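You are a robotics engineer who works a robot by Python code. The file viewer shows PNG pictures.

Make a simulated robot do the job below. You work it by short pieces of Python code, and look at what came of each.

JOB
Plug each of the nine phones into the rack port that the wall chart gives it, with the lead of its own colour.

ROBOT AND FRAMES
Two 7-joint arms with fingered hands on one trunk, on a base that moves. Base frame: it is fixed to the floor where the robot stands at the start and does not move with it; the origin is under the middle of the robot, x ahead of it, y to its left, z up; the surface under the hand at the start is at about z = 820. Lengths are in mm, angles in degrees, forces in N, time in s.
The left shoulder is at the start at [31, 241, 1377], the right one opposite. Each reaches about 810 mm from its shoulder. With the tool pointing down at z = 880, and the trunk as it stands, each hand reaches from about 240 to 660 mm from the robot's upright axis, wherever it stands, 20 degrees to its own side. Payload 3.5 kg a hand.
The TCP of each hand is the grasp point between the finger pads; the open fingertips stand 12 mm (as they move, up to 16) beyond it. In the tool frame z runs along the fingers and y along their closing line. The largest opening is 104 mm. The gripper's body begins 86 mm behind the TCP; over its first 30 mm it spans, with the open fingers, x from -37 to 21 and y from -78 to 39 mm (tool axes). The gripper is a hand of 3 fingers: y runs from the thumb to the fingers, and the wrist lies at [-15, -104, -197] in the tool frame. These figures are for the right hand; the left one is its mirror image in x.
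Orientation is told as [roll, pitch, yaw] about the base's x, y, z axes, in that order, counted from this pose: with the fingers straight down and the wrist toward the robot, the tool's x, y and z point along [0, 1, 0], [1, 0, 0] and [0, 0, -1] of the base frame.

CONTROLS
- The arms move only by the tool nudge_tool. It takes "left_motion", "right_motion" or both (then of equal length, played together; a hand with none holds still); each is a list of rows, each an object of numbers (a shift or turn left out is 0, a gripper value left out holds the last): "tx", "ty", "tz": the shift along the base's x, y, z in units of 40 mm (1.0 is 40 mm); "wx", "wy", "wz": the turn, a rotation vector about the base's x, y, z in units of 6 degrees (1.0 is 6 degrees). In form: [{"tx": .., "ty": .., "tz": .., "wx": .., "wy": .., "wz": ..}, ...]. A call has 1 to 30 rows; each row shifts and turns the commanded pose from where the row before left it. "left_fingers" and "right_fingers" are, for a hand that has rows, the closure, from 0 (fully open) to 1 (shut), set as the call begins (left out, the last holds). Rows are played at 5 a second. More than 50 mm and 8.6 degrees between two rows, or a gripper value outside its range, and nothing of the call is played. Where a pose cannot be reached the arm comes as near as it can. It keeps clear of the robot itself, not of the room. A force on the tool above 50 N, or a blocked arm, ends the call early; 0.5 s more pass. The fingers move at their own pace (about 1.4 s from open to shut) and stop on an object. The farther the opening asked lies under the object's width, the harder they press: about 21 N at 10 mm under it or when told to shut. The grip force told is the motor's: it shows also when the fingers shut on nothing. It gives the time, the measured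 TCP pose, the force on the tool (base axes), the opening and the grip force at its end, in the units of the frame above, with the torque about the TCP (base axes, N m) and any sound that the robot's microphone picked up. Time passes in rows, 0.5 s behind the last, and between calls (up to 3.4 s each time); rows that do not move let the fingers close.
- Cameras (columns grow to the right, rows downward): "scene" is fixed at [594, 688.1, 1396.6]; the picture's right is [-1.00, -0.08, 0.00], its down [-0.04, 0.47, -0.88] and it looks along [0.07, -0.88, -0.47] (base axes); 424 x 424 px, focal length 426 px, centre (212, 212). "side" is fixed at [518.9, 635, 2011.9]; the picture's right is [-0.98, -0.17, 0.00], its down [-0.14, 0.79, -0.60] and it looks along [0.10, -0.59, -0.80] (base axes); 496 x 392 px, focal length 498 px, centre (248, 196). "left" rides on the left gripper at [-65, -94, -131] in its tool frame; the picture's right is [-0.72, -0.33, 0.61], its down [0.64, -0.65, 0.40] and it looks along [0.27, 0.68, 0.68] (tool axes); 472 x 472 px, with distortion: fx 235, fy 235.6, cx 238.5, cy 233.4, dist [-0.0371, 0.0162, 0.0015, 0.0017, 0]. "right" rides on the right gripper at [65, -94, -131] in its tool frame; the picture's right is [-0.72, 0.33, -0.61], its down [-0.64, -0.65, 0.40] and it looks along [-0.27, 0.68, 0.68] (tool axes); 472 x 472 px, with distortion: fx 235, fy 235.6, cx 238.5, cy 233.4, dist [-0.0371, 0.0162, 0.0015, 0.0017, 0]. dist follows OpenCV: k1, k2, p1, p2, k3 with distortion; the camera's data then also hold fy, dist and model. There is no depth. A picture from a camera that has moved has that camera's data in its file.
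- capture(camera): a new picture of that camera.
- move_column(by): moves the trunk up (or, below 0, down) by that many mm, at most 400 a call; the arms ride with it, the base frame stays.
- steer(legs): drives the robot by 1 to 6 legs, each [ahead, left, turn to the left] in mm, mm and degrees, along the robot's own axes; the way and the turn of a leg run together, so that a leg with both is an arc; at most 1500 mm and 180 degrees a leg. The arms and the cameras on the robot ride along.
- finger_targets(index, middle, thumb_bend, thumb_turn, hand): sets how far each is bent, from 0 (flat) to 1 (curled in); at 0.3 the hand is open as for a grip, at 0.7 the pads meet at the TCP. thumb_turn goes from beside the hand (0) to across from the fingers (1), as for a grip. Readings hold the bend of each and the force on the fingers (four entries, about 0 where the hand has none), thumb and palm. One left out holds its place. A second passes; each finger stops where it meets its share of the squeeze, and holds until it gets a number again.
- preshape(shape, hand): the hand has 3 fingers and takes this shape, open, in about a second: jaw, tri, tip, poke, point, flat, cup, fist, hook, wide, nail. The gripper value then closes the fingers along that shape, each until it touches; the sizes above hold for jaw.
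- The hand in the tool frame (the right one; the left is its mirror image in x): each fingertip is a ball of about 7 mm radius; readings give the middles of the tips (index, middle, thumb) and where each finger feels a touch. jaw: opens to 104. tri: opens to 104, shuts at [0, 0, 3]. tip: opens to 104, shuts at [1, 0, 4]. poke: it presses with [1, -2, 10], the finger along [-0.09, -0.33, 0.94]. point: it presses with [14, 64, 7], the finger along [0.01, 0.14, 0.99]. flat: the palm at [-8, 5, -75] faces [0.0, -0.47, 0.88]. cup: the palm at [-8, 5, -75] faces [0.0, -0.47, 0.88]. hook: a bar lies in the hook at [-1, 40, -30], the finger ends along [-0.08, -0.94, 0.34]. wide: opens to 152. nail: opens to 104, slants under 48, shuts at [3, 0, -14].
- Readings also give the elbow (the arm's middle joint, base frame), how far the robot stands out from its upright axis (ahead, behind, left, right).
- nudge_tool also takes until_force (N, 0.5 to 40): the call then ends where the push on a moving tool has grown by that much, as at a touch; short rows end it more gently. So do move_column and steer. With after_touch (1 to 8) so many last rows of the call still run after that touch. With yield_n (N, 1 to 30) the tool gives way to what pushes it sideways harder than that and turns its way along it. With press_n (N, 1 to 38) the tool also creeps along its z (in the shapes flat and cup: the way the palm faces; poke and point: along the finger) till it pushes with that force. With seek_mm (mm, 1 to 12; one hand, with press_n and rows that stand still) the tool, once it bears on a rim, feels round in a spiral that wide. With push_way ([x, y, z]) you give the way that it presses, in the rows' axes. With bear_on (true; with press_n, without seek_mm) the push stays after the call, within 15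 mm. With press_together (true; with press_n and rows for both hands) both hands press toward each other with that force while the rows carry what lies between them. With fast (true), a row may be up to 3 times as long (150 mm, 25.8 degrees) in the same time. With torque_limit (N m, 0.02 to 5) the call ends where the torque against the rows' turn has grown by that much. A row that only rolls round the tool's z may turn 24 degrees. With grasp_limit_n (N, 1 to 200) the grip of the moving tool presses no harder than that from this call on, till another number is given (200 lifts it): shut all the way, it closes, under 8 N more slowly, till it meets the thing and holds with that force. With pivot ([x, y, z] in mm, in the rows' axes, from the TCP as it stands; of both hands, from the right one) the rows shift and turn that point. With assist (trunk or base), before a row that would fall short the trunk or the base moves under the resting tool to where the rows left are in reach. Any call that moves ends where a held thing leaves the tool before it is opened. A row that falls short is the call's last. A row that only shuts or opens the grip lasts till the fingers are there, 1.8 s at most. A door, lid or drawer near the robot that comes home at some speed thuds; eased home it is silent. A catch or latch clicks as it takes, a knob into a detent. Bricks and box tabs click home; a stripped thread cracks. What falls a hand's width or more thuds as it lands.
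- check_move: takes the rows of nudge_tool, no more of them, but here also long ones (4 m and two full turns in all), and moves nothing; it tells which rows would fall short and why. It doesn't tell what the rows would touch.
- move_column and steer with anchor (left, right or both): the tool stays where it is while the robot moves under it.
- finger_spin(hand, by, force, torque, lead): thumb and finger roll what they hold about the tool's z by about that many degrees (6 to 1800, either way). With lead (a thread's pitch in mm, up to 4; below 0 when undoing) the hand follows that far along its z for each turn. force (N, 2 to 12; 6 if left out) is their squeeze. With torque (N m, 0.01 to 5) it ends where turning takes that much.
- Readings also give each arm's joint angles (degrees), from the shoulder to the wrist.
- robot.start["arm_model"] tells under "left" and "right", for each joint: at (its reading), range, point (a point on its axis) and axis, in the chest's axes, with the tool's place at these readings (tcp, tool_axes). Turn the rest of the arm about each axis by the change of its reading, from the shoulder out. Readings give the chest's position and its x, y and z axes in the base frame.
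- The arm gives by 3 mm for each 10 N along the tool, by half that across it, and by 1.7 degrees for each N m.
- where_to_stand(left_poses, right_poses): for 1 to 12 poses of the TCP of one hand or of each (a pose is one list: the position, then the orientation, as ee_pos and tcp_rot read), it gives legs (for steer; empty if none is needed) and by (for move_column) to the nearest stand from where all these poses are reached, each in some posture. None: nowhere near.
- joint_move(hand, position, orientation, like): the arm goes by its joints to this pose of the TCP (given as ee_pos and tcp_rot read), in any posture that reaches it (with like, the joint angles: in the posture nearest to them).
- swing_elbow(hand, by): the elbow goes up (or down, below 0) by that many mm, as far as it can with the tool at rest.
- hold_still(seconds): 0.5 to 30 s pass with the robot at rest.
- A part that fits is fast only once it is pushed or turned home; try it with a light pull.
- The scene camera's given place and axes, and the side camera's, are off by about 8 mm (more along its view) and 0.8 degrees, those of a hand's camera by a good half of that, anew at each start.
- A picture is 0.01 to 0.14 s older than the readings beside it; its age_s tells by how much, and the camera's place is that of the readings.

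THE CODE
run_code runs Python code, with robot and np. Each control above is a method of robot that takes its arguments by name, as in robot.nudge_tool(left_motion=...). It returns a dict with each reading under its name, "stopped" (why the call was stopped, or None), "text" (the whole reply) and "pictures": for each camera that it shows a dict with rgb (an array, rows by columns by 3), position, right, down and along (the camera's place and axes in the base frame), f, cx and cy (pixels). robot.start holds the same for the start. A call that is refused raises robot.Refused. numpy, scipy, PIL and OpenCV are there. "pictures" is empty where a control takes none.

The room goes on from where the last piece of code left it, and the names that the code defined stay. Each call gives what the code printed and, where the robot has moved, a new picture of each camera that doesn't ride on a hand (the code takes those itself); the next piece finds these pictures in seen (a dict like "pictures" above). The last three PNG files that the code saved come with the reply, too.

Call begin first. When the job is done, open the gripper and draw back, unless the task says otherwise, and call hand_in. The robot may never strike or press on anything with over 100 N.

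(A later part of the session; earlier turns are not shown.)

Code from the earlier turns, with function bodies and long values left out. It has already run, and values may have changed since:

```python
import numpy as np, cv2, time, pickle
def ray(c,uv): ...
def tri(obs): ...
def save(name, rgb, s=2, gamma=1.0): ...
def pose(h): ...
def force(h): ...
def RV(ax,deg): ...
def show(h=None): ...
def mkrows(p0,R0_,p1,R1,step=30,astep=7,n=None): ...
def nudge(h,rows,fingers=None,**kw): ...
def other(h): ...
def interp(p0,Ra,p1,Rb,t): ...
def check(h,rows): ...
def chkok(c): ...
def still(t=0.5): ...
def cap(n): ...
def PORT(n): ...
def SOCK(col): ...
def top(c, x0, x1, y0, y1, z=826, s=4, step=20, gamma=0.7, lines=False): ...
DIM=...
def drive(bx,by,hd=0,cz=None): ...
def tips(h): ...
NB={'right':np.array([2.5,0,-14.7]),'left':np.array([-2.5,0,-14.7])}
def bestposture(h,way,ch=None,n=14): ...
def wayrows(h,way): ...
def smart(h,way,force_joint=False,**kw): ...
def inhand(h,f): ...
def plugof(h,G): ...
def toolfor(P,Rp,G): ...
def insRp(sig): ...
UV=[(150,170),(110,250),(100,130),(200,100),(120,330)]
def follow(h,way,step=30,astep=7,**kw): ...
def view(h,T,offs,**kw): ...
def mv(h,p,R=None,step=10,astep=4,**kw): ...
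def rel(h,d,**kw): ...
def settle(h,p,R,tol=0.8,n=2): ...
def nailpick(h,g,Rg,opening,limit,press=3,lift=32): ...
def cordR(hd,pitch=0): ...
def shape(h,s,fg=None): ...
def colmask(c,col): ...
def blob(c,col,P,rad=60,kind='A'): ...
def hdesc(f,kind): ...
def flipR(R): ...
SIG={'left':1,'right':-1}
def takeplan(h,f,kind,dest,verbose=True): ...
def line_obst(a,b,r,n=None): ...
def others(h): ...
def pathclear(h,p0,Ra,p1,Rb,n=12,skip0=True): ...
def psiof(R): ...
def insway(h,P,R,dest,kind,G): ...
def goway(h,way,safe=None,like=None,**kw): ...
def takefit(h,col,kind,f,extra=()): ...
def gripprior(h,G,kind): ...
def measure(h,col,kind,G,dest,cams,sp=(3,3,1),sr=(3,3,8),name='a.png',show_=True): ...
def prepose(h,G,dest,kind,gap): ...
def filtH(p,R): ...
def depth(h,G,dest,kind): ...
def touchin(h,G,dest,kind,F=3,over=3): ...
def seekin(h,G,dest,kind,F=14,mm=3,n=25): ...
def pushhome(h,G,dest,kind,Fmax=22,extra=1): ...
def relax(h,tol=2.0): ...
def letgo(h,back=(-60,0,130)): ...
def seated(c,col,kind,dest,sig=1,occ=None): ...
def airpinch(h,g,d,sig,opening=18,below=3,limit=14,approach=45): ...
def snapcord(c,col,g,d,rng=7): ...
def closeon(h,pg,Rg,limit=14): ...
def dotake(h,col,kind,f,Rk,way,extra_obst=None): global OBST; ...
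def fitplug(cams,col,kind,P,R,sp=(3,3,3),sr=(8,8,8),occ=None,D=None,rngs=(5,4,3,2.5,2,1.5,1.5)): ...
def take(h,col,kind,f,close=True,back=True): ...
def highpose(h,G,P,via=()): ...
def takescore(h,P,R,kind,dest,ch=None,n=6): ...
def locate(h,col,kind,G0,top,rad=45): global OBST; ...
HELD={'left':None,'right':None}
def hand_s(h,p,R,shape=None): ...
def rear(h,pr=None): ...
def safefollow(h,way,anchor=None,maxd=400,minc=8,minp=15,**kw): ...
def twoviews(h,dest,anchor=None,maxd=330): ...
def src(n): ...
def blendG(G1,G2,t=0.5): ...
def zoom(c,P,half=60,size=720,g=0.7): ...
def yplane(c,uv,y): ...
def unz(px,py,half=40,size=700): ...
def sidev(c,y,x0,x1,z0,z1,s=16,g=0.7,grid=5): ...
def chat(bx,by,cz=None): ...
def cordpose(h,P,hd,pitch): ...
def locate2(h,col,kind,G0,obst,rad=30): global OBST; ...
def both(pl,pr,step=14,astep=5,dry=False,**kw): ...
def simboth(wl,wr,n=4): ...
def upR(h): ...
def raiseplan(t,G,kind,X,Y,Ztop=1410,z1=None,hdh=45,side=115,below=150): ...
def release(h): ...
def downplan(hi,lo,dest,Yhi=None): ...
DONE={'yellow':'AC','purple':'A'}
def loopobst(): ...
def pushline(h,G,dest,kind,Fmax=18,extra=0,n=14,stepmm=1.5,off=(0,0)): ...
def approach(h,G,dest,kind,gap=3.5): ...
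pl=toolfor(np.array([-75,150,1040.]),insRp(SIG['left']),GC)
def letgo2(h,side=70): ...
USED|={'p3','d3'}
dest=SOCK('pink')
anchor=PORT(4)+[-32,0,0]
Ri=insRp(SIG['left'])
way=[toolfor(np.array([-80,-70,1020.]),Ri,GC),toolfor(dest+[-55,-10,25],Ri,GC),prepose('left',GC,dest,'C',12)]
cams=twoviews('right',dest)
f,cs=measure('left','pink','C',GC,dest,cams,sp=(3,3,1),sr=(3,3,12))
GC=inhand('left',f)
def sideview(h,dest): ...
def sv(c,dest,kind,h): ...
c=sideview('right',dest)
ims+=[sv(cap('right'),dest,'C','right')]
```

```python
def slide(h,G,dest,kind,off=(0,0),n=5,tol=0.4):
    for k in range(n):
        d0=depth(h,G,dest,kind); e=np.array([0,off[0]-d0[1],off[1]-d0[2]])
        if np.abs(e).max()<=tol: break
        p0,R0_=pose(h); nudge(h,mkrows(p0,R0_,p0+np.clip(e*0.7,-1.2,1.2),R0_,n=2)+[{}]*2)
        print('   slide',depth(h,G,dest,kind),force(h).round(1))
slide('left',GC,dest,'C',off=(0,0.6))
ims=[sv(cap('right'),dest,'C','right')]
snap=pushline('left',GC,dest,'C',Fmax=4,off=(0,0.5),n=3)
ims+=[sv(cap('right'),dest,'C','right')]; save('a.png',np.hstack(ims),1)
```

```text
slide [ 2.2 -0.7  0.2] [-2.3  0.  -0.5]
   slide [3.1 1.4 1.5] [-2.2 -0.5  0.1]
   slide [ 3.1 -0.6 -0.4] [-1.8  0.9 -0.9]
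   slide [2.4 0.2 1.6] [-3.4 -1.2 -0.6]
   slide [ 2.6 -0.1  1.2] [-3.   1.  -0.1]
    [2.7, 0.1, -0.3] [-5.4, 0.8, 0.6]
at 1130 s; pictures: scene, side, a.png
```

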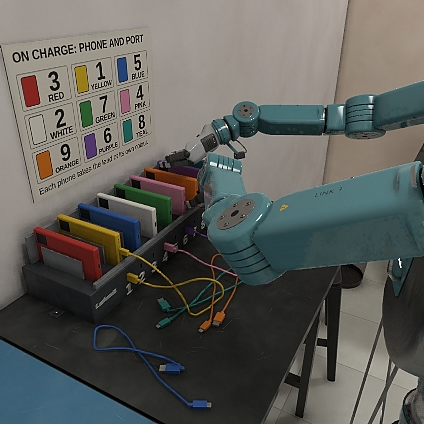

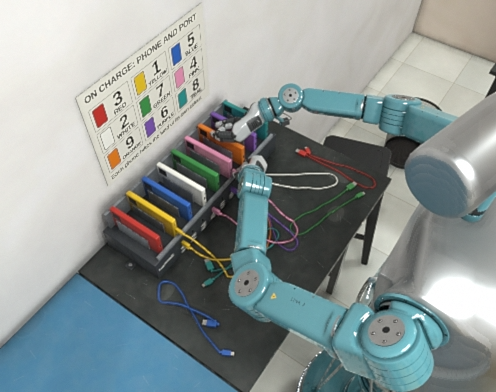

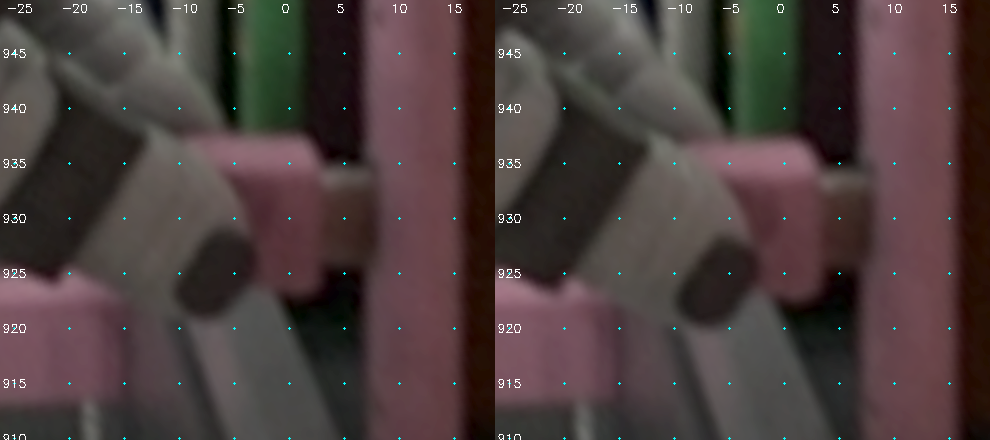

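```python
snap=pushline('left',GC,dest,'C',Fmax=15,off=(0,0.5),n=9); print(snap)
save('a.png',sv(cap('right'),dest,'C','right'),1)
```

```text
[5.0, 0.1, 0.9] [-7.1, 1.8, 2.0] 
    [4.8, -0.2, 1.5] [-9.2, 1.0, 0.7] 
    [6.4, -2.0, 0.7] [-10.4, 0.8, 1.7] 
    [6.6, -1.8, 1.0] [-10.7, -0.2, 0.5] 
    [9.2, 0.6, 0.7] [-10.6, -0.3, 0.4] snap
True
at 1134 s; pictures: scene, side, a.png
```

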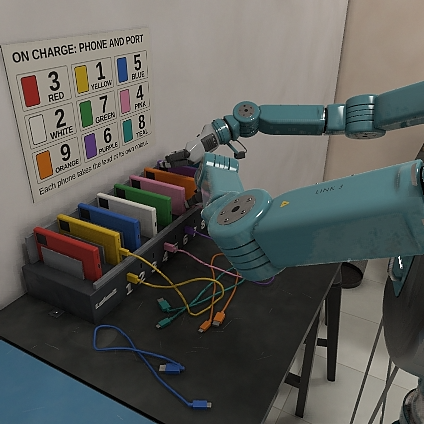

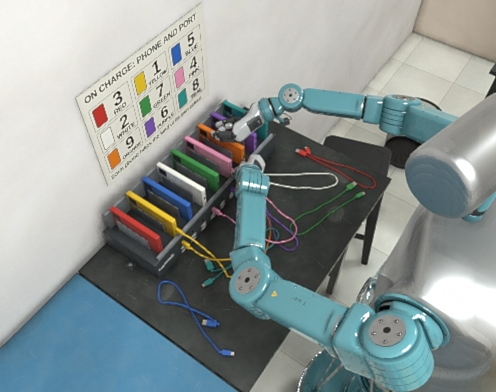

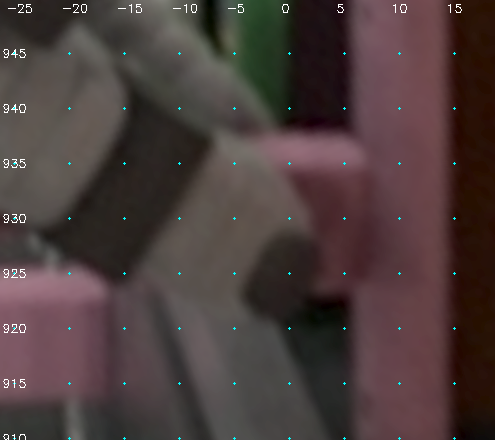

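```python
print(relax('left')); letgo2('left',90); USED|={'s5'}; DONE['pink']='AC'; OBST=loopobst()
c=cap('right'); im1=zoom(c,dest+[-10,0,-10],90,600)
rel('right',[-20,-30,70],step=15); rel('right',[-90,-90,20],step=25)
rel('left',[-30,60,40],step=25)
cL=view('left',np.array([-170,70,825.]),[(0,0,310),(-40,20,310),(-60,40,320),(0,60,330)],uvs=[(236,200),(200,160),(280,140),(236,120)])
save('a.png',im1,1); save('b.png',top(cL,-340,-20,-120,260,z=822,s=2.6),1); print(UV); show()
```

```text
[-1.3 -0.3  0.4]
[(150, 170), (110, 250), (100, 130), (200, 100), (120, 330)]
left p [-108.1   91.1  996.8] y [-0.12 -0.63 -0.77] z [ 0.44  0.66 -0.61] F [ 0.  -0.5  0.6] w 19.9 gf 0.0 q [  85.    2.  -86.   77. -119.   95.  140.]
right p [ -23.  -227.4 1095.4] y [-0.19  0.98 -0.03] z [ 0.9   0.16 -0.39] F [0.1 0.  0.3] w 18.5 gf 0.0 q [  58.   66.  -52.   95.  121.  -34. -126.]
at 1152 s; pictures: scene, side, a.png, b.png
```

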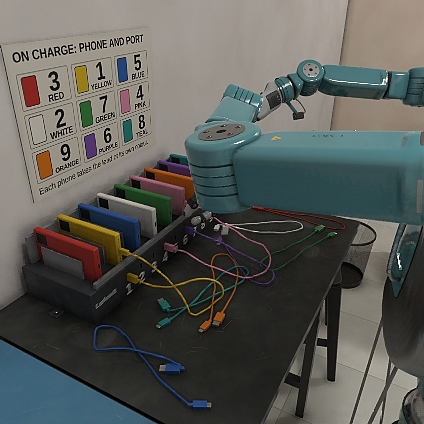

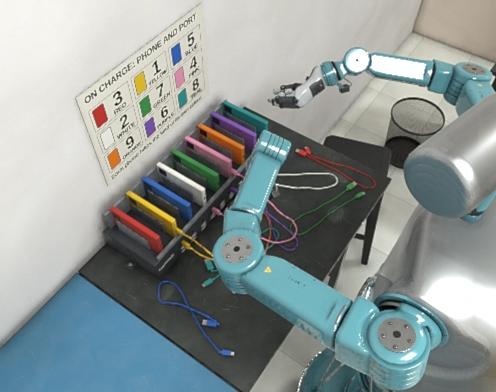

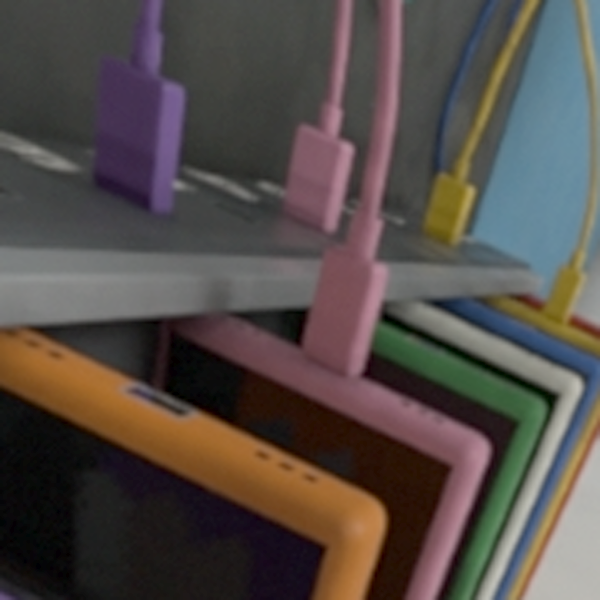

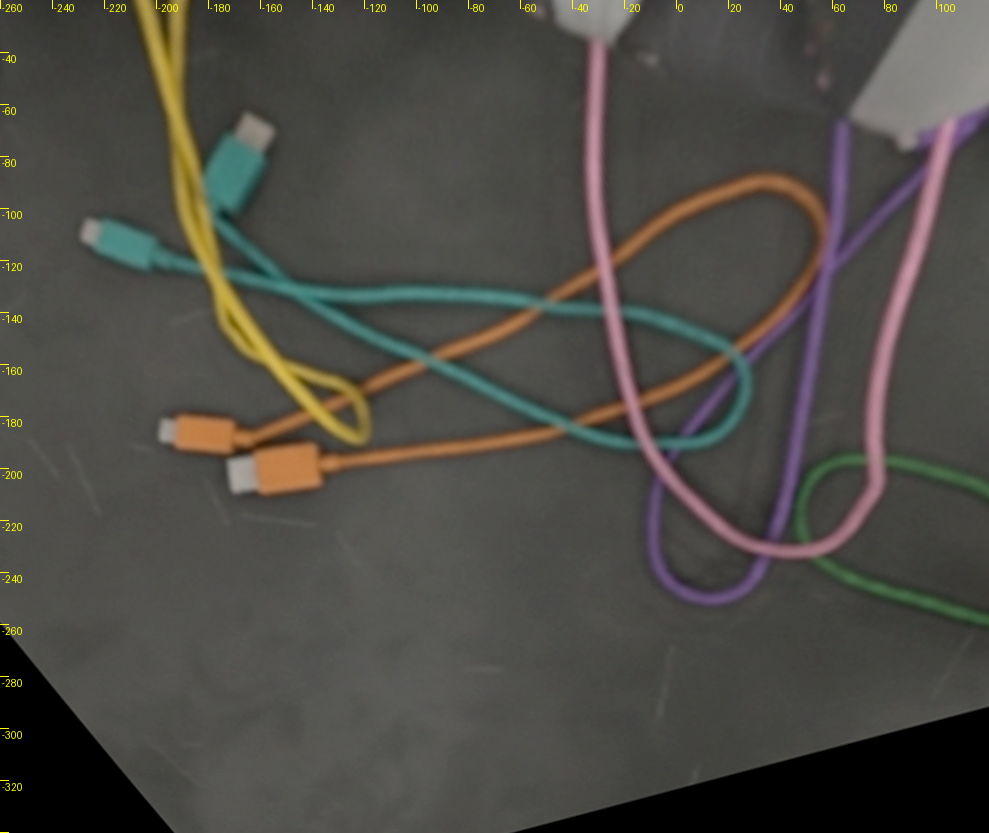

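```python
OBST=np.zeros((0,4)); rel('left',[0,30,50],step=20)
shape('left','nail',1-10/103.5)
Rg=cordR(-3); g=np.array([-133,84,828.]); pg=g-Rg@NB['left']
wayP=[(pg+[0,0,150],Rg),(pg,Rg),cordpose('left',[-140,80,950],-10,5),cordpose('left',[-140,75,1100],-30,25),cordpose('left',[-150,70,1290],-45,40)]
print(bestposture('left',wayP)[0])
smart('left',wayP)
mv('left',pg+[0,0,70],Rg,step=12); still(0.5); c=cap('left')
g2=snapcord(c,'teal',np.array([-133,84,822.]),np.array([0,1.,0])); print(g2)
save('a.png',top(c,-210,-80,20,150,z=822,s=5,step=10),1); show()
```

```text
15.918300215618018
 snap 0.1 [ 0.1 -0.   0.1]
[-132.87   84.    822.07]
left p [-132.4   86.2  882.5] y [ 1.   -0.05 -0.  ] z [-0.  0. -1.] F [ 0.4 -0.7 -0.4] w 10.8 gf 0.1 q [ 58.  19. -78.  99.  20. -82.  73.]
right p [ -23.  -227.4 1095.1] y [-0.19  0.98 -0.03] z [ 0.9   0.16 -0.39] F [ 0.3 -0.1  0.2] w 18.5 gf 0.0 q [  58.   66.  -52.   95.  121.  -34. -126.]
at 1165 s; pictures: scene, side, a.png
```

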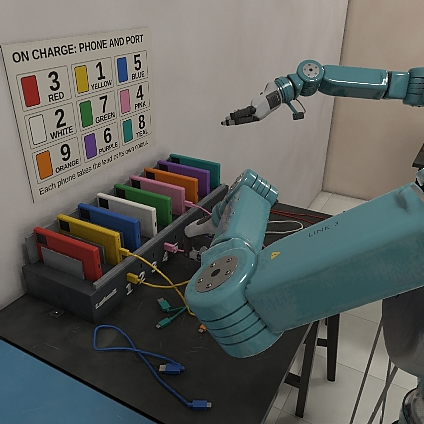

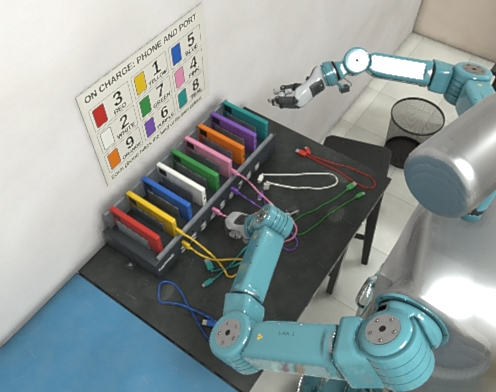

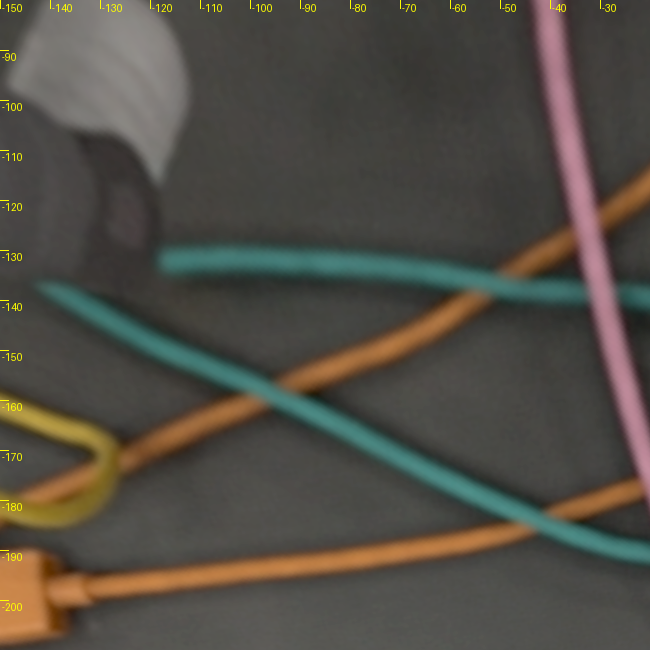

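```python
nailpick('left',[-132.3,88,0],Rg,10,14,lift=20)
r=follow('left',[cordpose('left',[-135,85,900],-5,0),cordpose('left',[-135,85,970],-12,8)],step=7,astep=3,until_force=4)
cR=view('right',np.array([-140,70,870.]),[(-40,-220,190),(0,-230,220),(-80,-220,220)],uvs=[(236,200),(200,160),(280,140),(236,120)])
save('a.png',np.hstack([cap('left')['rgb'],cR['rgb']]),1.7)
```

```text
down: err [ 0.3  0.7 -0.5] tip z [827.5 829.3] F [-0.5  0.8  3.9] touch [[-6.3, 16.1, -6.7], None, None] 
 shut: w 0.2 gf 14.1 tip z [827.6 829. ] touch None 
 up: w 0.2 gf 13.8 touch None
at 1185 s; pictures: scene, side, a.png
```

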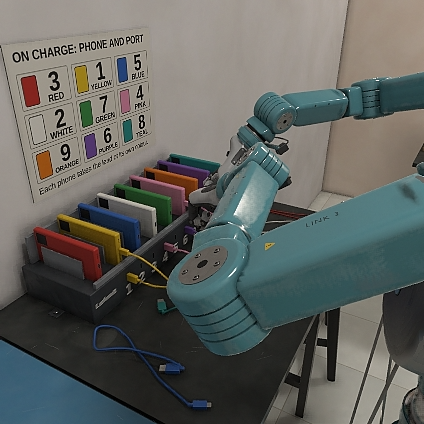

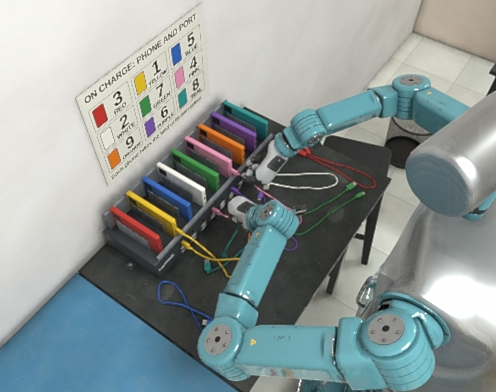

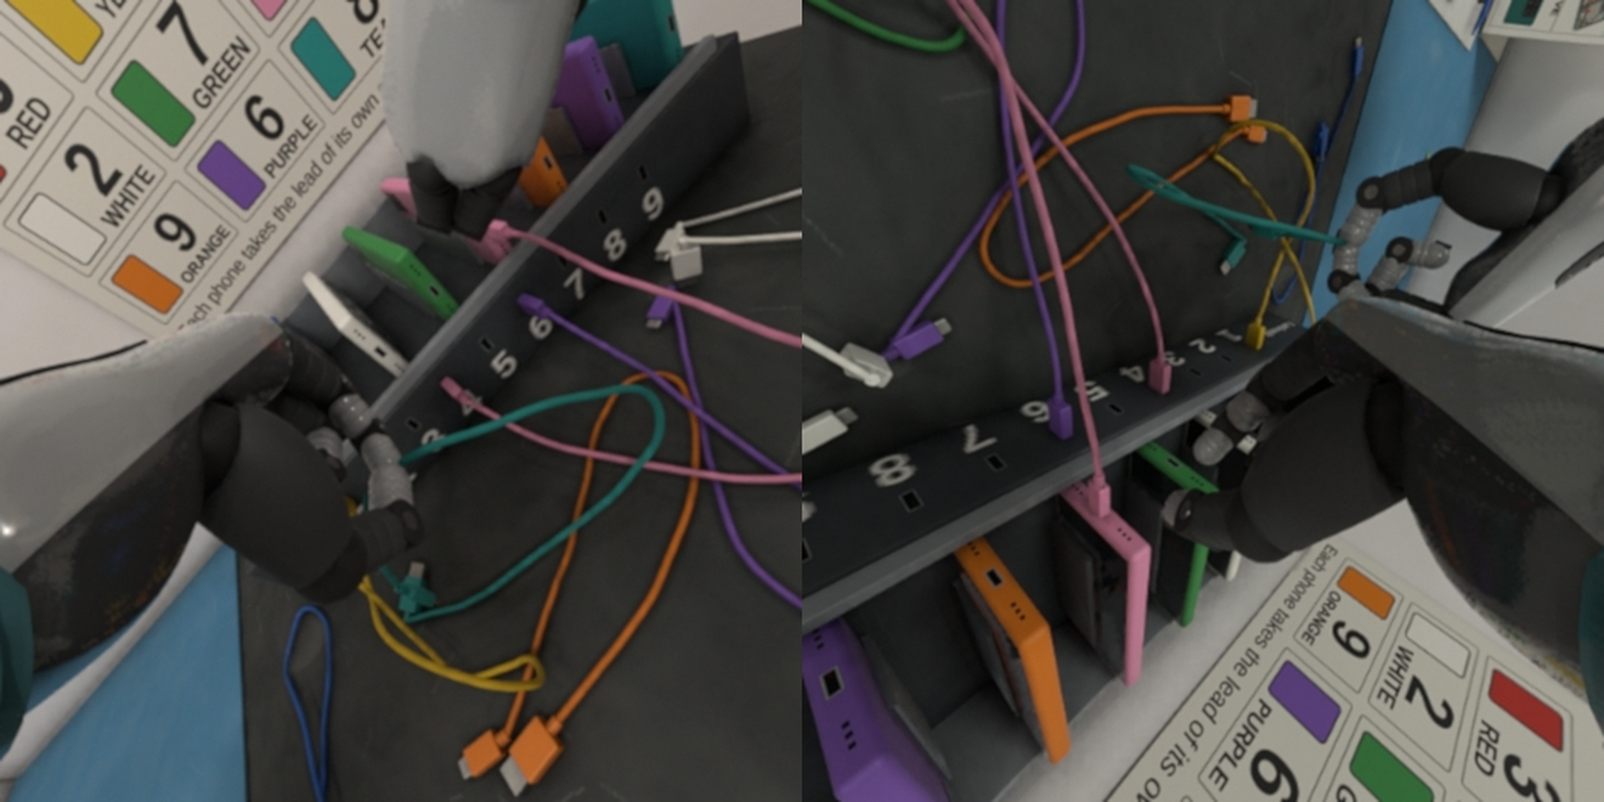

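```python
rel('right',[-30,-130,60],step=25)
r=follow('left',[cordpose('left',[-135,75,1100],-30,25),cordpose('left',[-140,70,1200],-40,35),cordpose('left',[-140,70,1330],-45,40)],step=7,astep=3,until_force=4)
still(1.5); save('a.png',np.hstack([cap('left')['rgb'],cap('right')['rgb']]),1.5); show()
```

```text
left p [-132.    63.1 1319.2] y [ 0.55 -0.54  0.64] z [ 0.45 -0.45 -0.77] F [-0.2 -0.1 -0.8] w 0.2 gf 14.1 q [ 93.  37. -57. 119.  56. -57.  43.]
right p [ -87.6 -180.9 1048.8] y [-0.2   0.9  -0.38] z [ 0.79 -0.08 -0.61] F [-0.2  0.   0.3] w 18.5 gf 0.0 q [ 73.  63. -71. 114.  75. -49. -77.]
at 1204 s; pictures: scene, side, a.png
```

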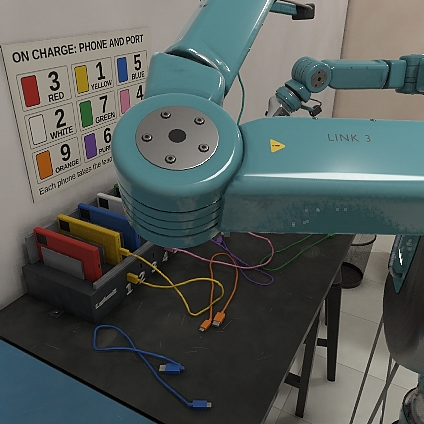

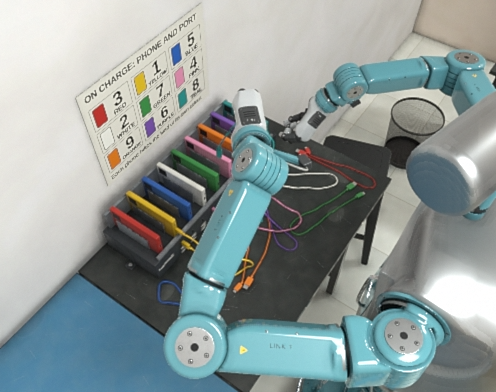

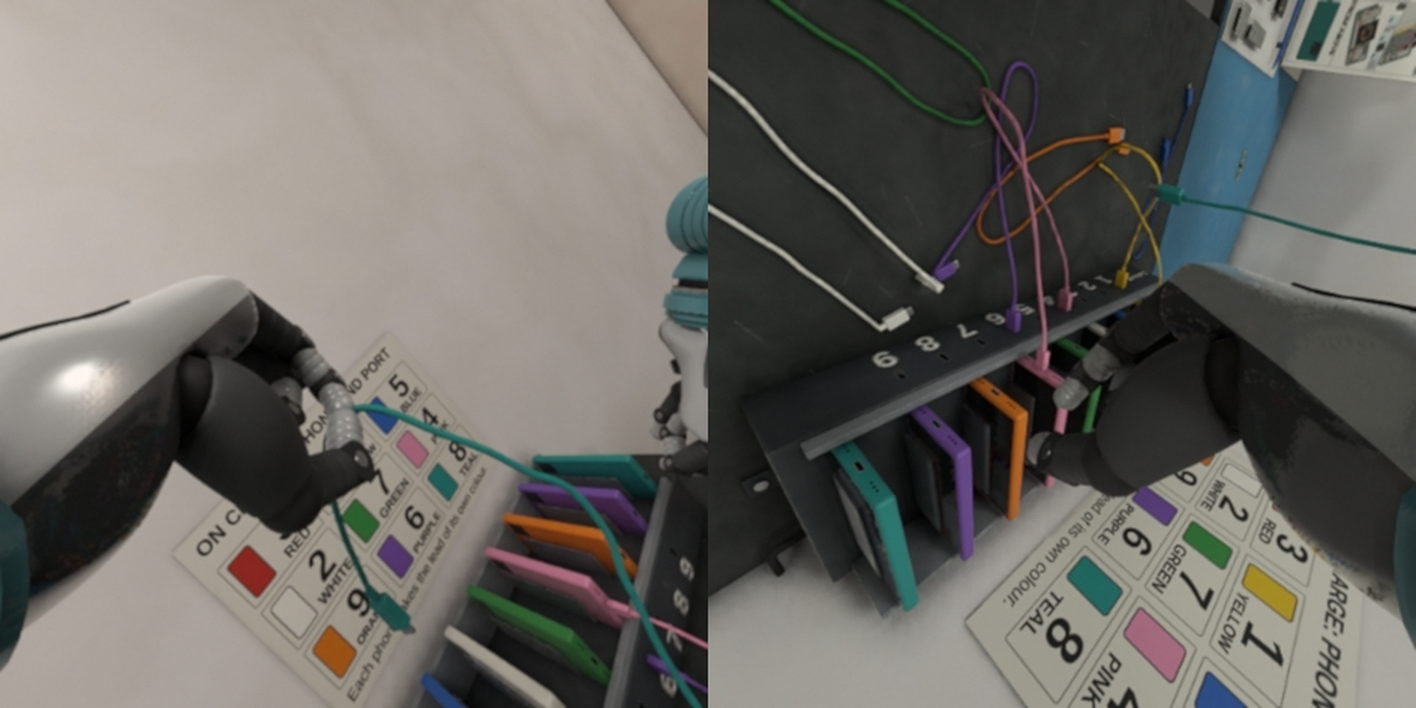

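```python
rel('left',[0,0,30],step=10)
drive(-615,-100); still(1.5)
top_=tips('left')[[0,2]].mean(0); print(top_); cr=cap('right')
def hangguess(c,col,top_,zs=(900,1250),rad=45):
    """plug position from one picture, assuming it hangs about below top_"""
    m=colmask(c,col); dt=cv2.distanceTransform(m,cv2.DIST_L2,5); best=(0,None)
    for z in np.arange(zs[0],zs[1],8):
        P=np.array([top_[0],top_[1],z]); 
        if (P-c['position'])@c['along']<20: continue
        uv=blob(c,col,P,rad); d=np.linalg.norm(P-c['position']); v=dt[int(uv[1]),int(uv[0])]*d/235
        if v>best[0]+1e-6: best=(v,uv)
    r=ray(c,best[1]); o=c['position']; t=((top_[:2]-o[:2])@r[:2])/(r[:2]@r[:2]); return o+r*t,best
print(hangguess(cr,'teal',top_,(960,1080)))
save('a.png',cr['rgb'],1.5)
```

```text
base [-615.2 -102.5    0.2] chest [-582. -100. 1262.]
[-136.76  -82.39 1359.9 ]
(array([-144.61,  -81.09,  969.03]), (np.float64(8.406139084357735), array([314., 138.])))
at 1209 s; pictures: scene, side, a.png
```

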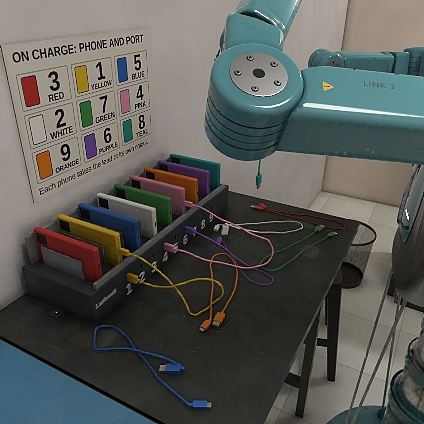

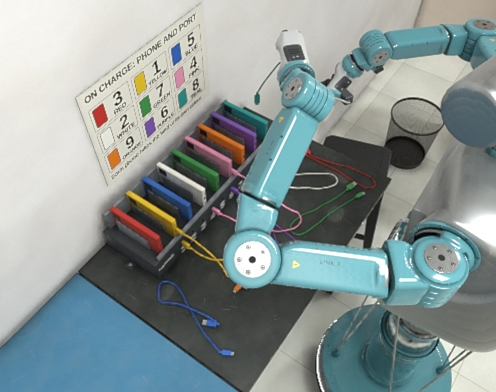

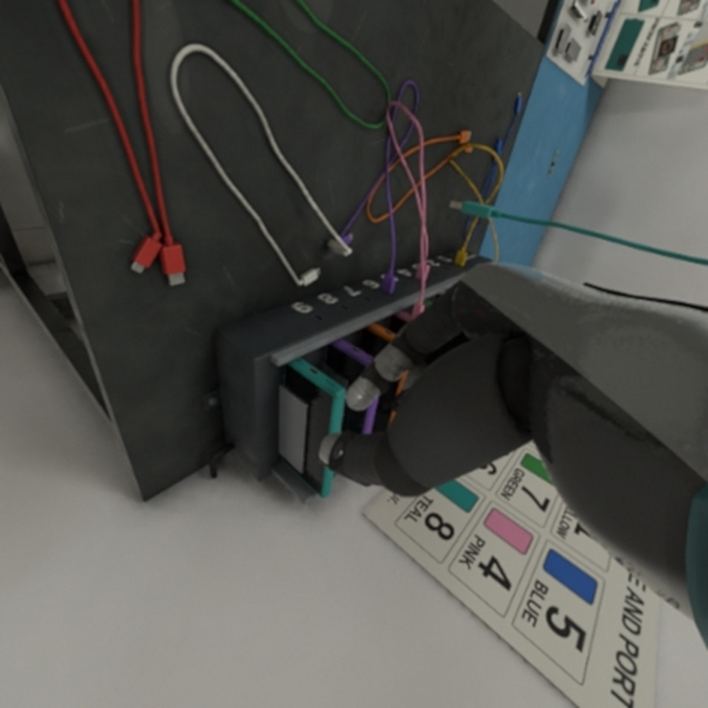

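```python
cs=cap('scene'); PA,e=tri([(cr,np.array([478,209])/1.5),(cs,np.array([258,179]))]); print(PA,e)
ob=np.vstack([line_obst(PA-[0,0,25],top_,18),loopobst()])
f=locate2('right','teal','A',PA,ob,rad=28)
sc,Rk,way,qs=takeplan('right',f,'A',PORT(8)); print(sc)
```

```text
[-150.19 -133.24  999.89] [array([0.8, 2.9]), array([1.2, 1. ])]
  cen [-155.5 -101.3  995.8] X [ 0.01 -0.03 -1.  ] psi -5 q 0.51 sd [0.3 0.4 0.1 2.  0.7 1.6]
  option psi -5 score 15 pair 197 [ 47.  32. -61. 123.  22. -69.  93.]
  option psi 175 score -99 pair -99 None
14.971799061898878
at 1217 s; pictures: scene, side, b.png
```

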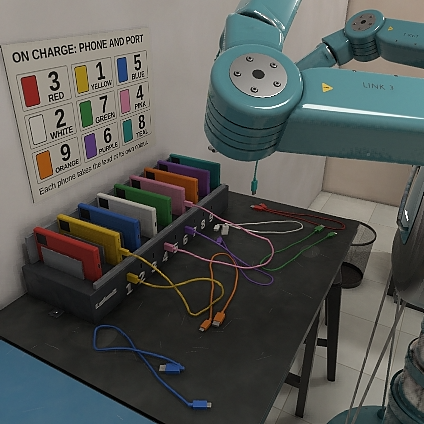

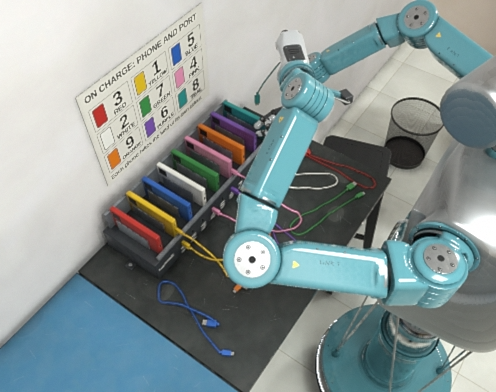

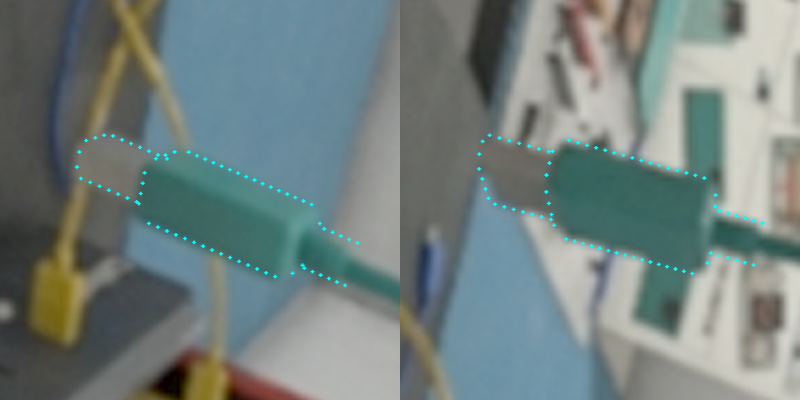

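```python
still(3.0)
f=locate2('right','teal','A',f['P']+[0,0,12],np.vstack([line_obst(f['P']-[0,0,12],top_,18),loopobst()]),rad=28)
sc,Rk,way,qs=takeplan('right',f,'A',PORT(8)); print(sc)
if sc>5: GA=dotake('right','teal','A',f,Rk,way,extra_obst=loopobst()); print(GA); show()
```

```text
cen [-154.9 -102.   997. ] X [ 0.    0.02 -1.  ] psi 158 q 0.50 sd [0.3 0.4 0.3 2.6 0.8 1.1]
  option psi 158 score -99 pair -99 None
  option psi -22 score 9 pair 191 [ 61.  32. -79. 127.  13. -81. 125.]
8.736391980311396
 refit cen [-155.3  -99.9  997.3] X [-0.01 -0.01 -1.  ] psi -20 q 0.47 sd [1.  0.6 0.7 2.8 1.1 1.2] moved [-0.5  1.8  0.3]
 take: tips in plug [[-13.9, -1.1, 19.6], [-15.2, -1.3, -18.9]] q 0.86
 take: tips in plug [[-13.3, 0.6, 17.7], [-14.8, -0.6, -20.8]] q 0.78
 shut: w 1.9 gf 21.3 touch [[1.2, 2.2, 4.1], None, [0.0, -6.5, 3.6]] [[1.4, 5.7, 3.5], [-8.5, -3.1, -58.4], [-0.1, -10.7, 2.7]]
(array([-9.27, -2.5 , 14.09]), array([[-0.64,  0.76,  0.  ],
       [ 0.  , -0.  ,  1.  ],
       [ 0.76,  0.64,  0.  ]]))
left p [-125.2  -88.2 1349.9] y [ 0.54 -0.54  0.64] z [ 0.46 -0.45 -0.77] F [ 0.  -0.3  1. ] w 0.2 gf 14.0 q [ 97.  35. -55. 116.  60. -59.  41.]
right p [-157.5 -101.6 1001.9] y [ 0.94 -0.34 -0.  ] z [ 0.21  0.6  -0.77] F [ 0.8 -0.2 -0.8] w 1.9 gf 21.3 q [ 27.  13. -43. 125.   2. -85.  84.]
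at 1247 s; pictures: scene, side, b.png, a.png
```

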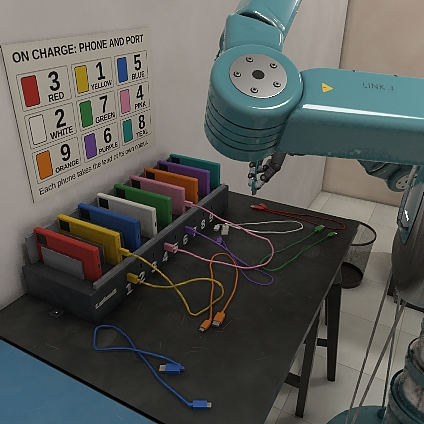

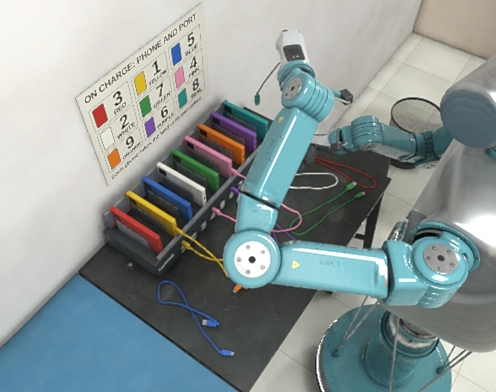

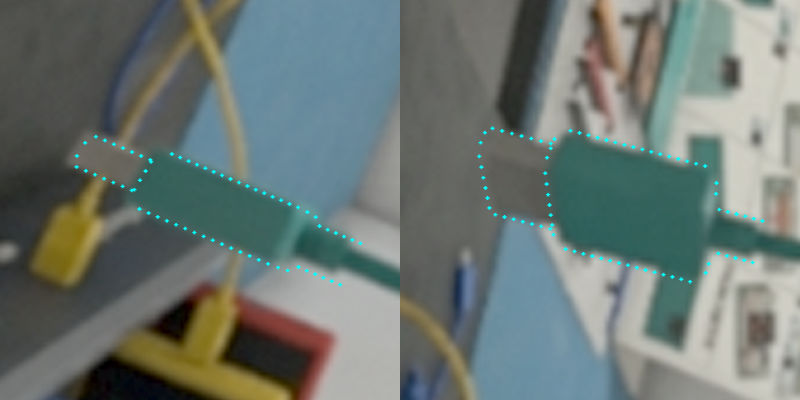

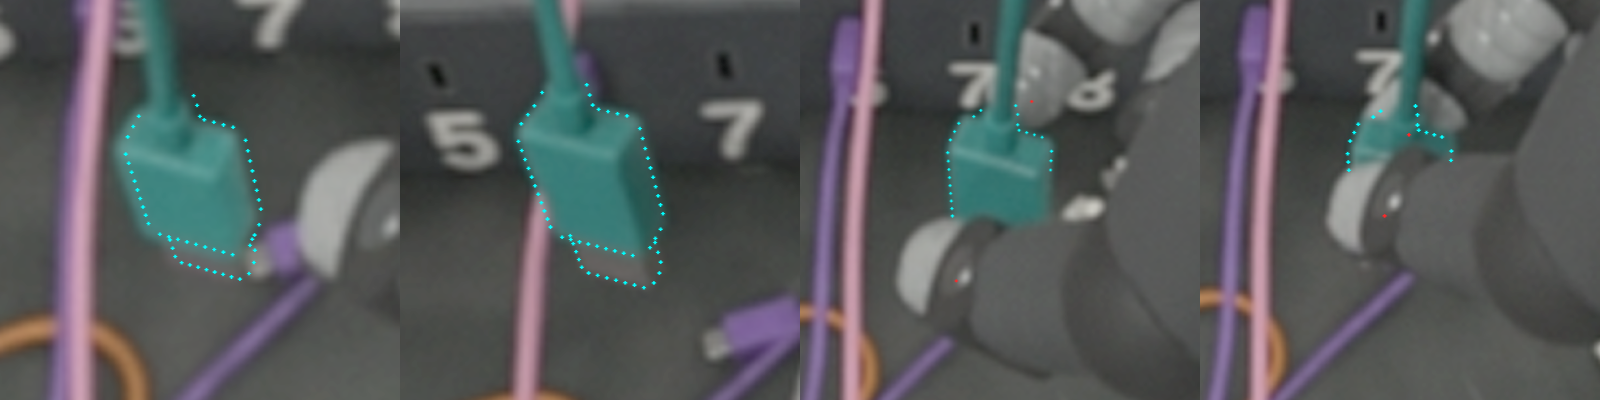

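```python
HELD['right']=(GA,'A')
code='''
def raiseplan(t,G,kind,X,Y,Ztop=1410,z1=None,hdh=45,side=115,below=150,zh=None):
    o=other(t); s=1 if t=='left' else -1; P,R=plugof(t,G); z1=P[2]+70 if z1 is None else z1
    Ri=insRp(SIG[t]); psi=psiof(R); wt=[];wo=[]
    H=tips(o)[[0,2]].mean(0); hd=hdh*s; zh=[H[2]-10]*3 if zh is None else zh
    P1=np.array([P[0]*.5+X*.5,P[1]*.5+Y*.5,z1-20]); wt.append(toolfor(P1,RV([0,0,1],-psi*0.5)@R,G)); wo.append(cordpose(o,[P1[0]-10,P1[1]-s*side,zh[0]],hd,40))
    P2=np.array([X,Y,z1+20]); wt.append(toolfor(P2,Ri,G)); wo.append(cordpose(o,[X-50,Y-s*side,zh[1]],hd,40))
    P3=np.array([X,Y,Ztop-130]); wt.append(toolfor(P3,interp(P2,Ri,P2,upR(t),0.6)[1],G)); wo.append(cordpose(o,[X-50,Y-s*side,zh[2]],hd,35))
    P4=np.array([X,Y,Ztop]); wt.append(toolfor(P4,upR(t),G)); wo.append(cordpose(o,[X-55,Y-s*(side-70),Ztop-below],hd,30))
    wl,wr=(wt,wo) if t=='left' else (wo,wt); S=simboth(wl,wr)
    d=[round(np.linalg.norm(rear(t,a)-(b[0]+b[1]@NB[o]))) for a,b in zip(S[t+'_w'],S[o+'_w'])]
    print(' scores',S['left'],S['right'],'pair',S['pair'],'tether',d)
    for h,w in (('left',wl),('right',wr)):
        c=check(h,wayrows(h,w))
        if not chkok(c): print(' ',h,c['text'][:250])
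    return wl,wr
'''
open('lib30.py','w').write(code); exec(code)
wl,wr=raiseplan('right',GA,'A',-85,-130,Ztop=1450,side=130,below=305,zh=[1300,1260,1190])
```

```text
scores 16 19 pair [189, 172, 162, 161, 168, 179, 157, 141, 133, 92, 67, 65, 106, 128, 152, 183, 218] tether [345, 320, 298, 280, 267, 253, 242, 234, 227, 171, 138, 144, 186, 207, 236, 269, 306]
at 1247 s; pictures: scene, side
```

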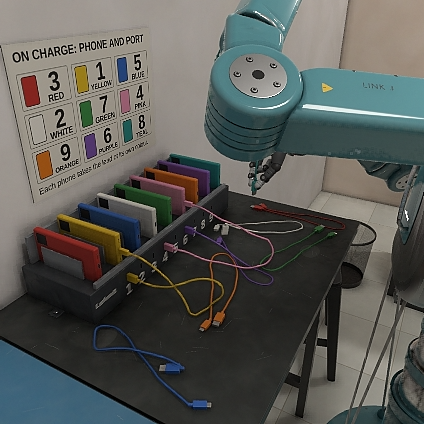

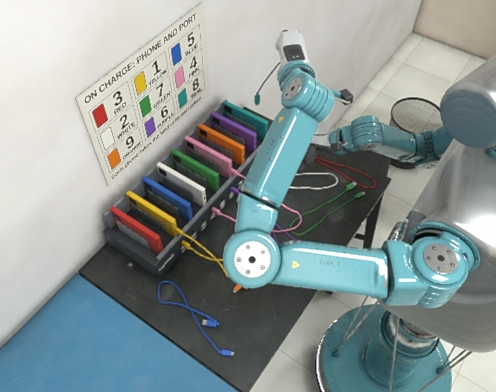

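```python
for a,b in zip(wl,wr): both(a,b,step=12,astep=4)
still(0.8); save('a.png',np.hstack([cap('left')['rgb'],cap('right')['rgb']]),1.3); show()
```

```text
left p [-132.2  -74.2 1132.7] y [ 0.61 -0.61  0.51] z [ 0.35 -0.36 -0.86] F [-0.6 -0.7 -0.2] w 0.2 gf 14.2 q [ 68.  41. -62. 125.  41. -52.  39.]
right p [-102.  -134.7 1446.5] y [-0.34  0.94  0.  ] z [ 0.85  0.31 -0.42] F [ 0.7  0.7 -0.3] w 1.5 gf 21.2 q [107.  29. -48.  94.  91. -68. -61.]
at 1265 s; pictures: scene, side, a.png
```

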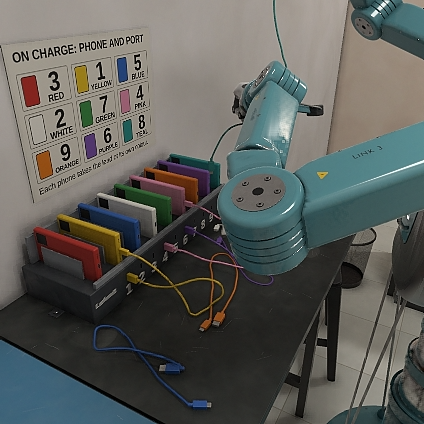

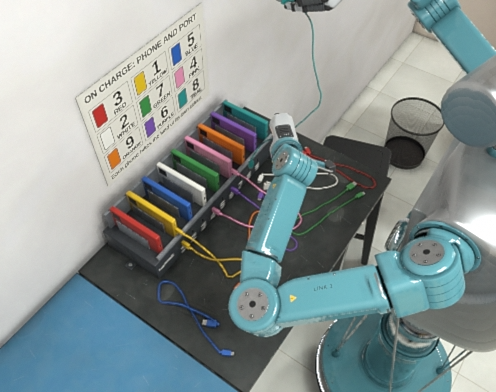

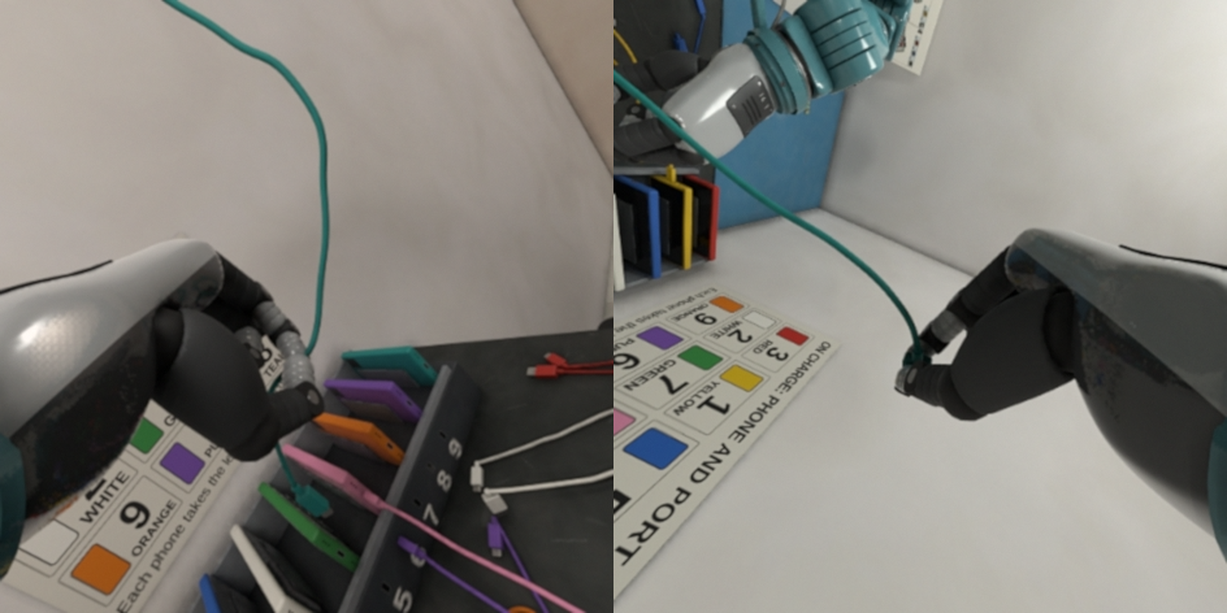

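```python
def release(h,dz=0):
    s=1 if h=='left' else -1
    nudge(h,[{}]*5,fingers=0.68); p,R=pose(h); mv(h,p-45*R[:,2]+[0,10*s,0],step=8); rel(h,[-10,80*s,dz],step=20)
release('left',-20); shape('left','tip',0.77); still(4)
top_=rear('right'); cl=cap('left'); cs=cap('scene'); print(top_,hangguess(cl,'teal',top_+[-12,-5,0],(940,1020)))
save('a.png',cl['rgb'],1.5); show()
```

```text
[-114.48 -141.85 1440.65] (array([-101.76, -122.  , 1026.02]), (np.float64(10.220993440620346), array([337., 251.])))
left p [-158.1   32.7 1150.1] y [ 0.61 -0.61  0.5 ] z [ 0.35 -0.35 -0.87] F [0.6 1.1 0.1] w 23.6 gf 0.0 q [ 66.  65. -56. 133.  61. -41.  28.]
right p [-102.  -134.7 1446.6] y [-0.34  0.94  0.  ] z [ 0.85  0.31 -0.42] F [ 0.  -0.5 -0.8] w 1.5 gf 21.3 q [107.  29. -48.  94.  91. -68. -61.]
at 1277 s; pictures: scene, side, a.png
```

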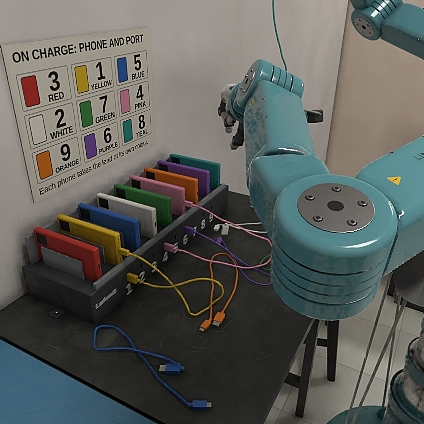

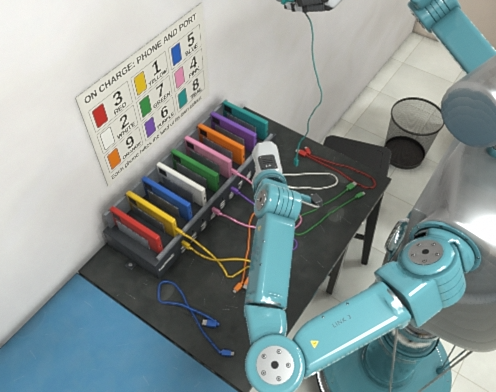

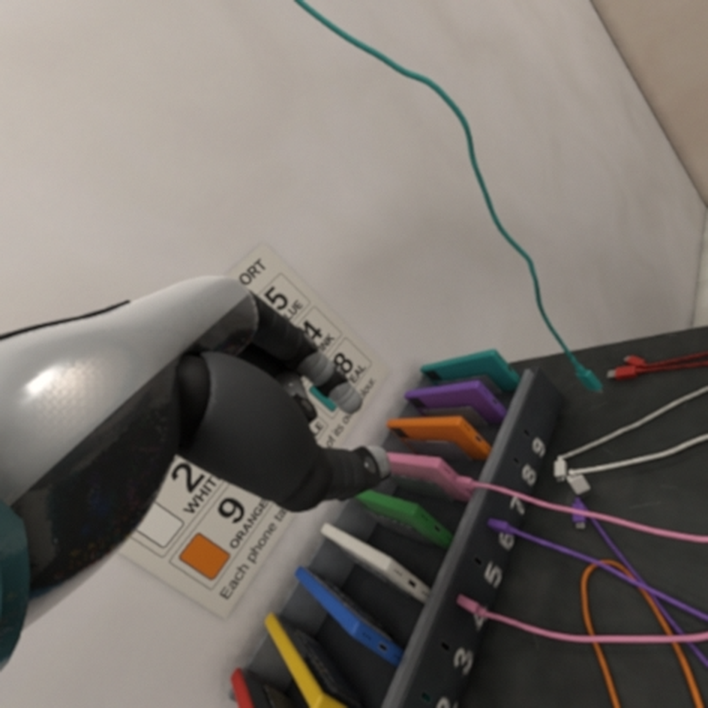

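```python
cd=cap('side'); PC,e=tri([(cl,np.array([588,378])/1.5),(cd,np.array([296,160]))]); print(PC,e)
ob=np.vstack([line_obst(PC-[0,0,25],top_,28),loopobst()])
f=locate2('left','teal','C',PC,ob,rad=25)
sc,Rk,way,qs=takeplan('left',f,'C',SOCK('teal')); print(sc)
```

```text
[-133.16 -181.72  958.68] [array([ 2.1, -3.4]), array([-1.9,  1. ])]
  cen [-144.4 -148.1  980.1] X [-0.03  0.04 -1.  ] psi 73 q 0.68 sd [0.2 0.2 0.3 3.5 1.1 0.8]
  option psi 73 score 2 pair 168 [ 101.  -18. -120.   89. -116.   99.   14.]
  option psi -107 score -99 pair -99 None
2.0
at 1283 s; pictures: scene, side, b.png
```

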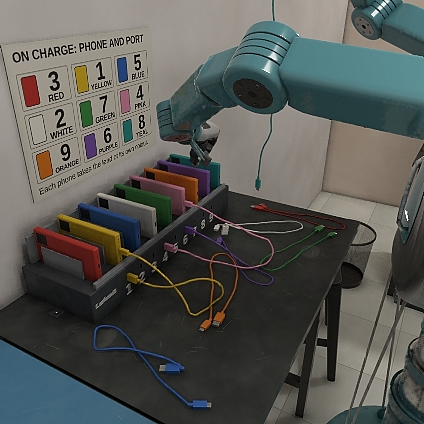

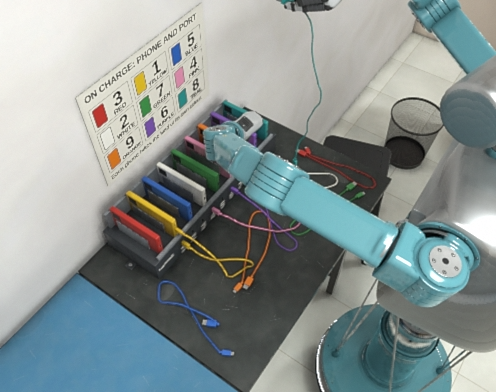

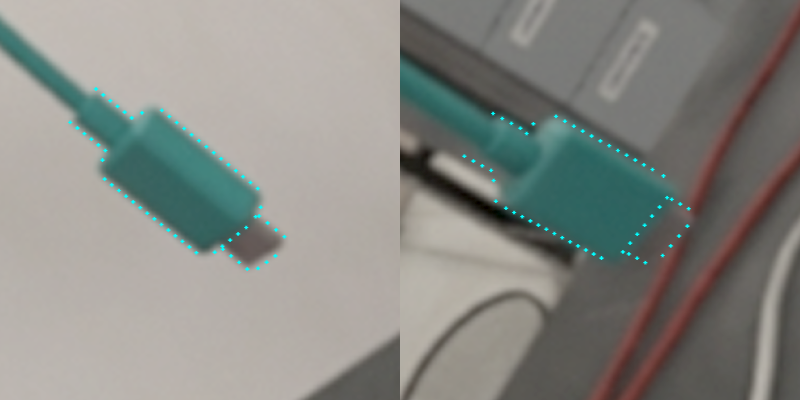

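```python
for x in (-145,-190,-230):
    print(x,[(y,)+tuple(None if v is None else round(float(v)) for v in takescore('left',np.array([x,y,f['P'][2]]),f['R'],'C',SOCK('teal'))) for y in (-150,-80,-20,40)])
```

```text
-145 [(-150, -99, None), (-80, -13, 73), (-20, -14, 73), (40, -8, 73)]
-190 [(-150, -99, None), (-80, -27, 73), (-20, -30, 73), (40, -21, 73)]
-230 [(-150, -99, None), (-80, 7, -107), (-20, 8, -107), (40, 6, -107)]
at 1283 s; pictures: none, as the robot has not moved
```

```python
print(pose('left')[0]); OBST=np.zeros((0,4))
rel('left',[-30,140,50],step=20); rel('left',[-60,90,0],step=20)
D=np.array([-85,105,0.]); print(check('right',wayrows('right',[(pose('right')[0]+D,pose('right')[1])]))['text'][:30])
rel('right',D,step=7); still(4); top_=rear('right'); PC=f['P']+[0,0,11]+D
ob=np.vstack([line_obst(PC-[0,0,25],top_,28),loopobst()])
f=locate2('left','teal','C',PC,ob,rad=25)
sc,Rk,way,qs=takeplan('left',f,'C',SOCK('teal')); print(sc); show()
```

```text
[  -1.33 -128.12 1023.8 ]
every row is in reach
right fi
  cen [-228.7  -42.3  980.7] X [ 0.02 -0.06 -1.  ] psi 104 q 0.70 sd [0.3 0.2 0.4 4.7 1.6 0.8]
  option psi 104 score -99 pair -99 None
  option psi -76 score 20 pair 286 [ 57.  30. -56.  86. 108. -80. -21.]
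20.01350939969726
left p [-100.3  -35.5 1013.4] y [-0.31 -0.71  0.63] z [ 0.22 -0.7  -0.68] F [-0.3  0.3  0.4] w 23.6 gf 0.0 q [  82.   39. -102.   75.   -0.   52.   48.]
right p [-186.   -29.8 1446.1] y [-0.33  0.94 -0.  ] z [ 0.86  0.3  -0.42] F [-0.9  0.3 -0.2] w 1.5 gf 21.0 q [116.  18. -54. 102.  80. -67. -37.]
at 1301 s; pictures: scene, side, b.png
```

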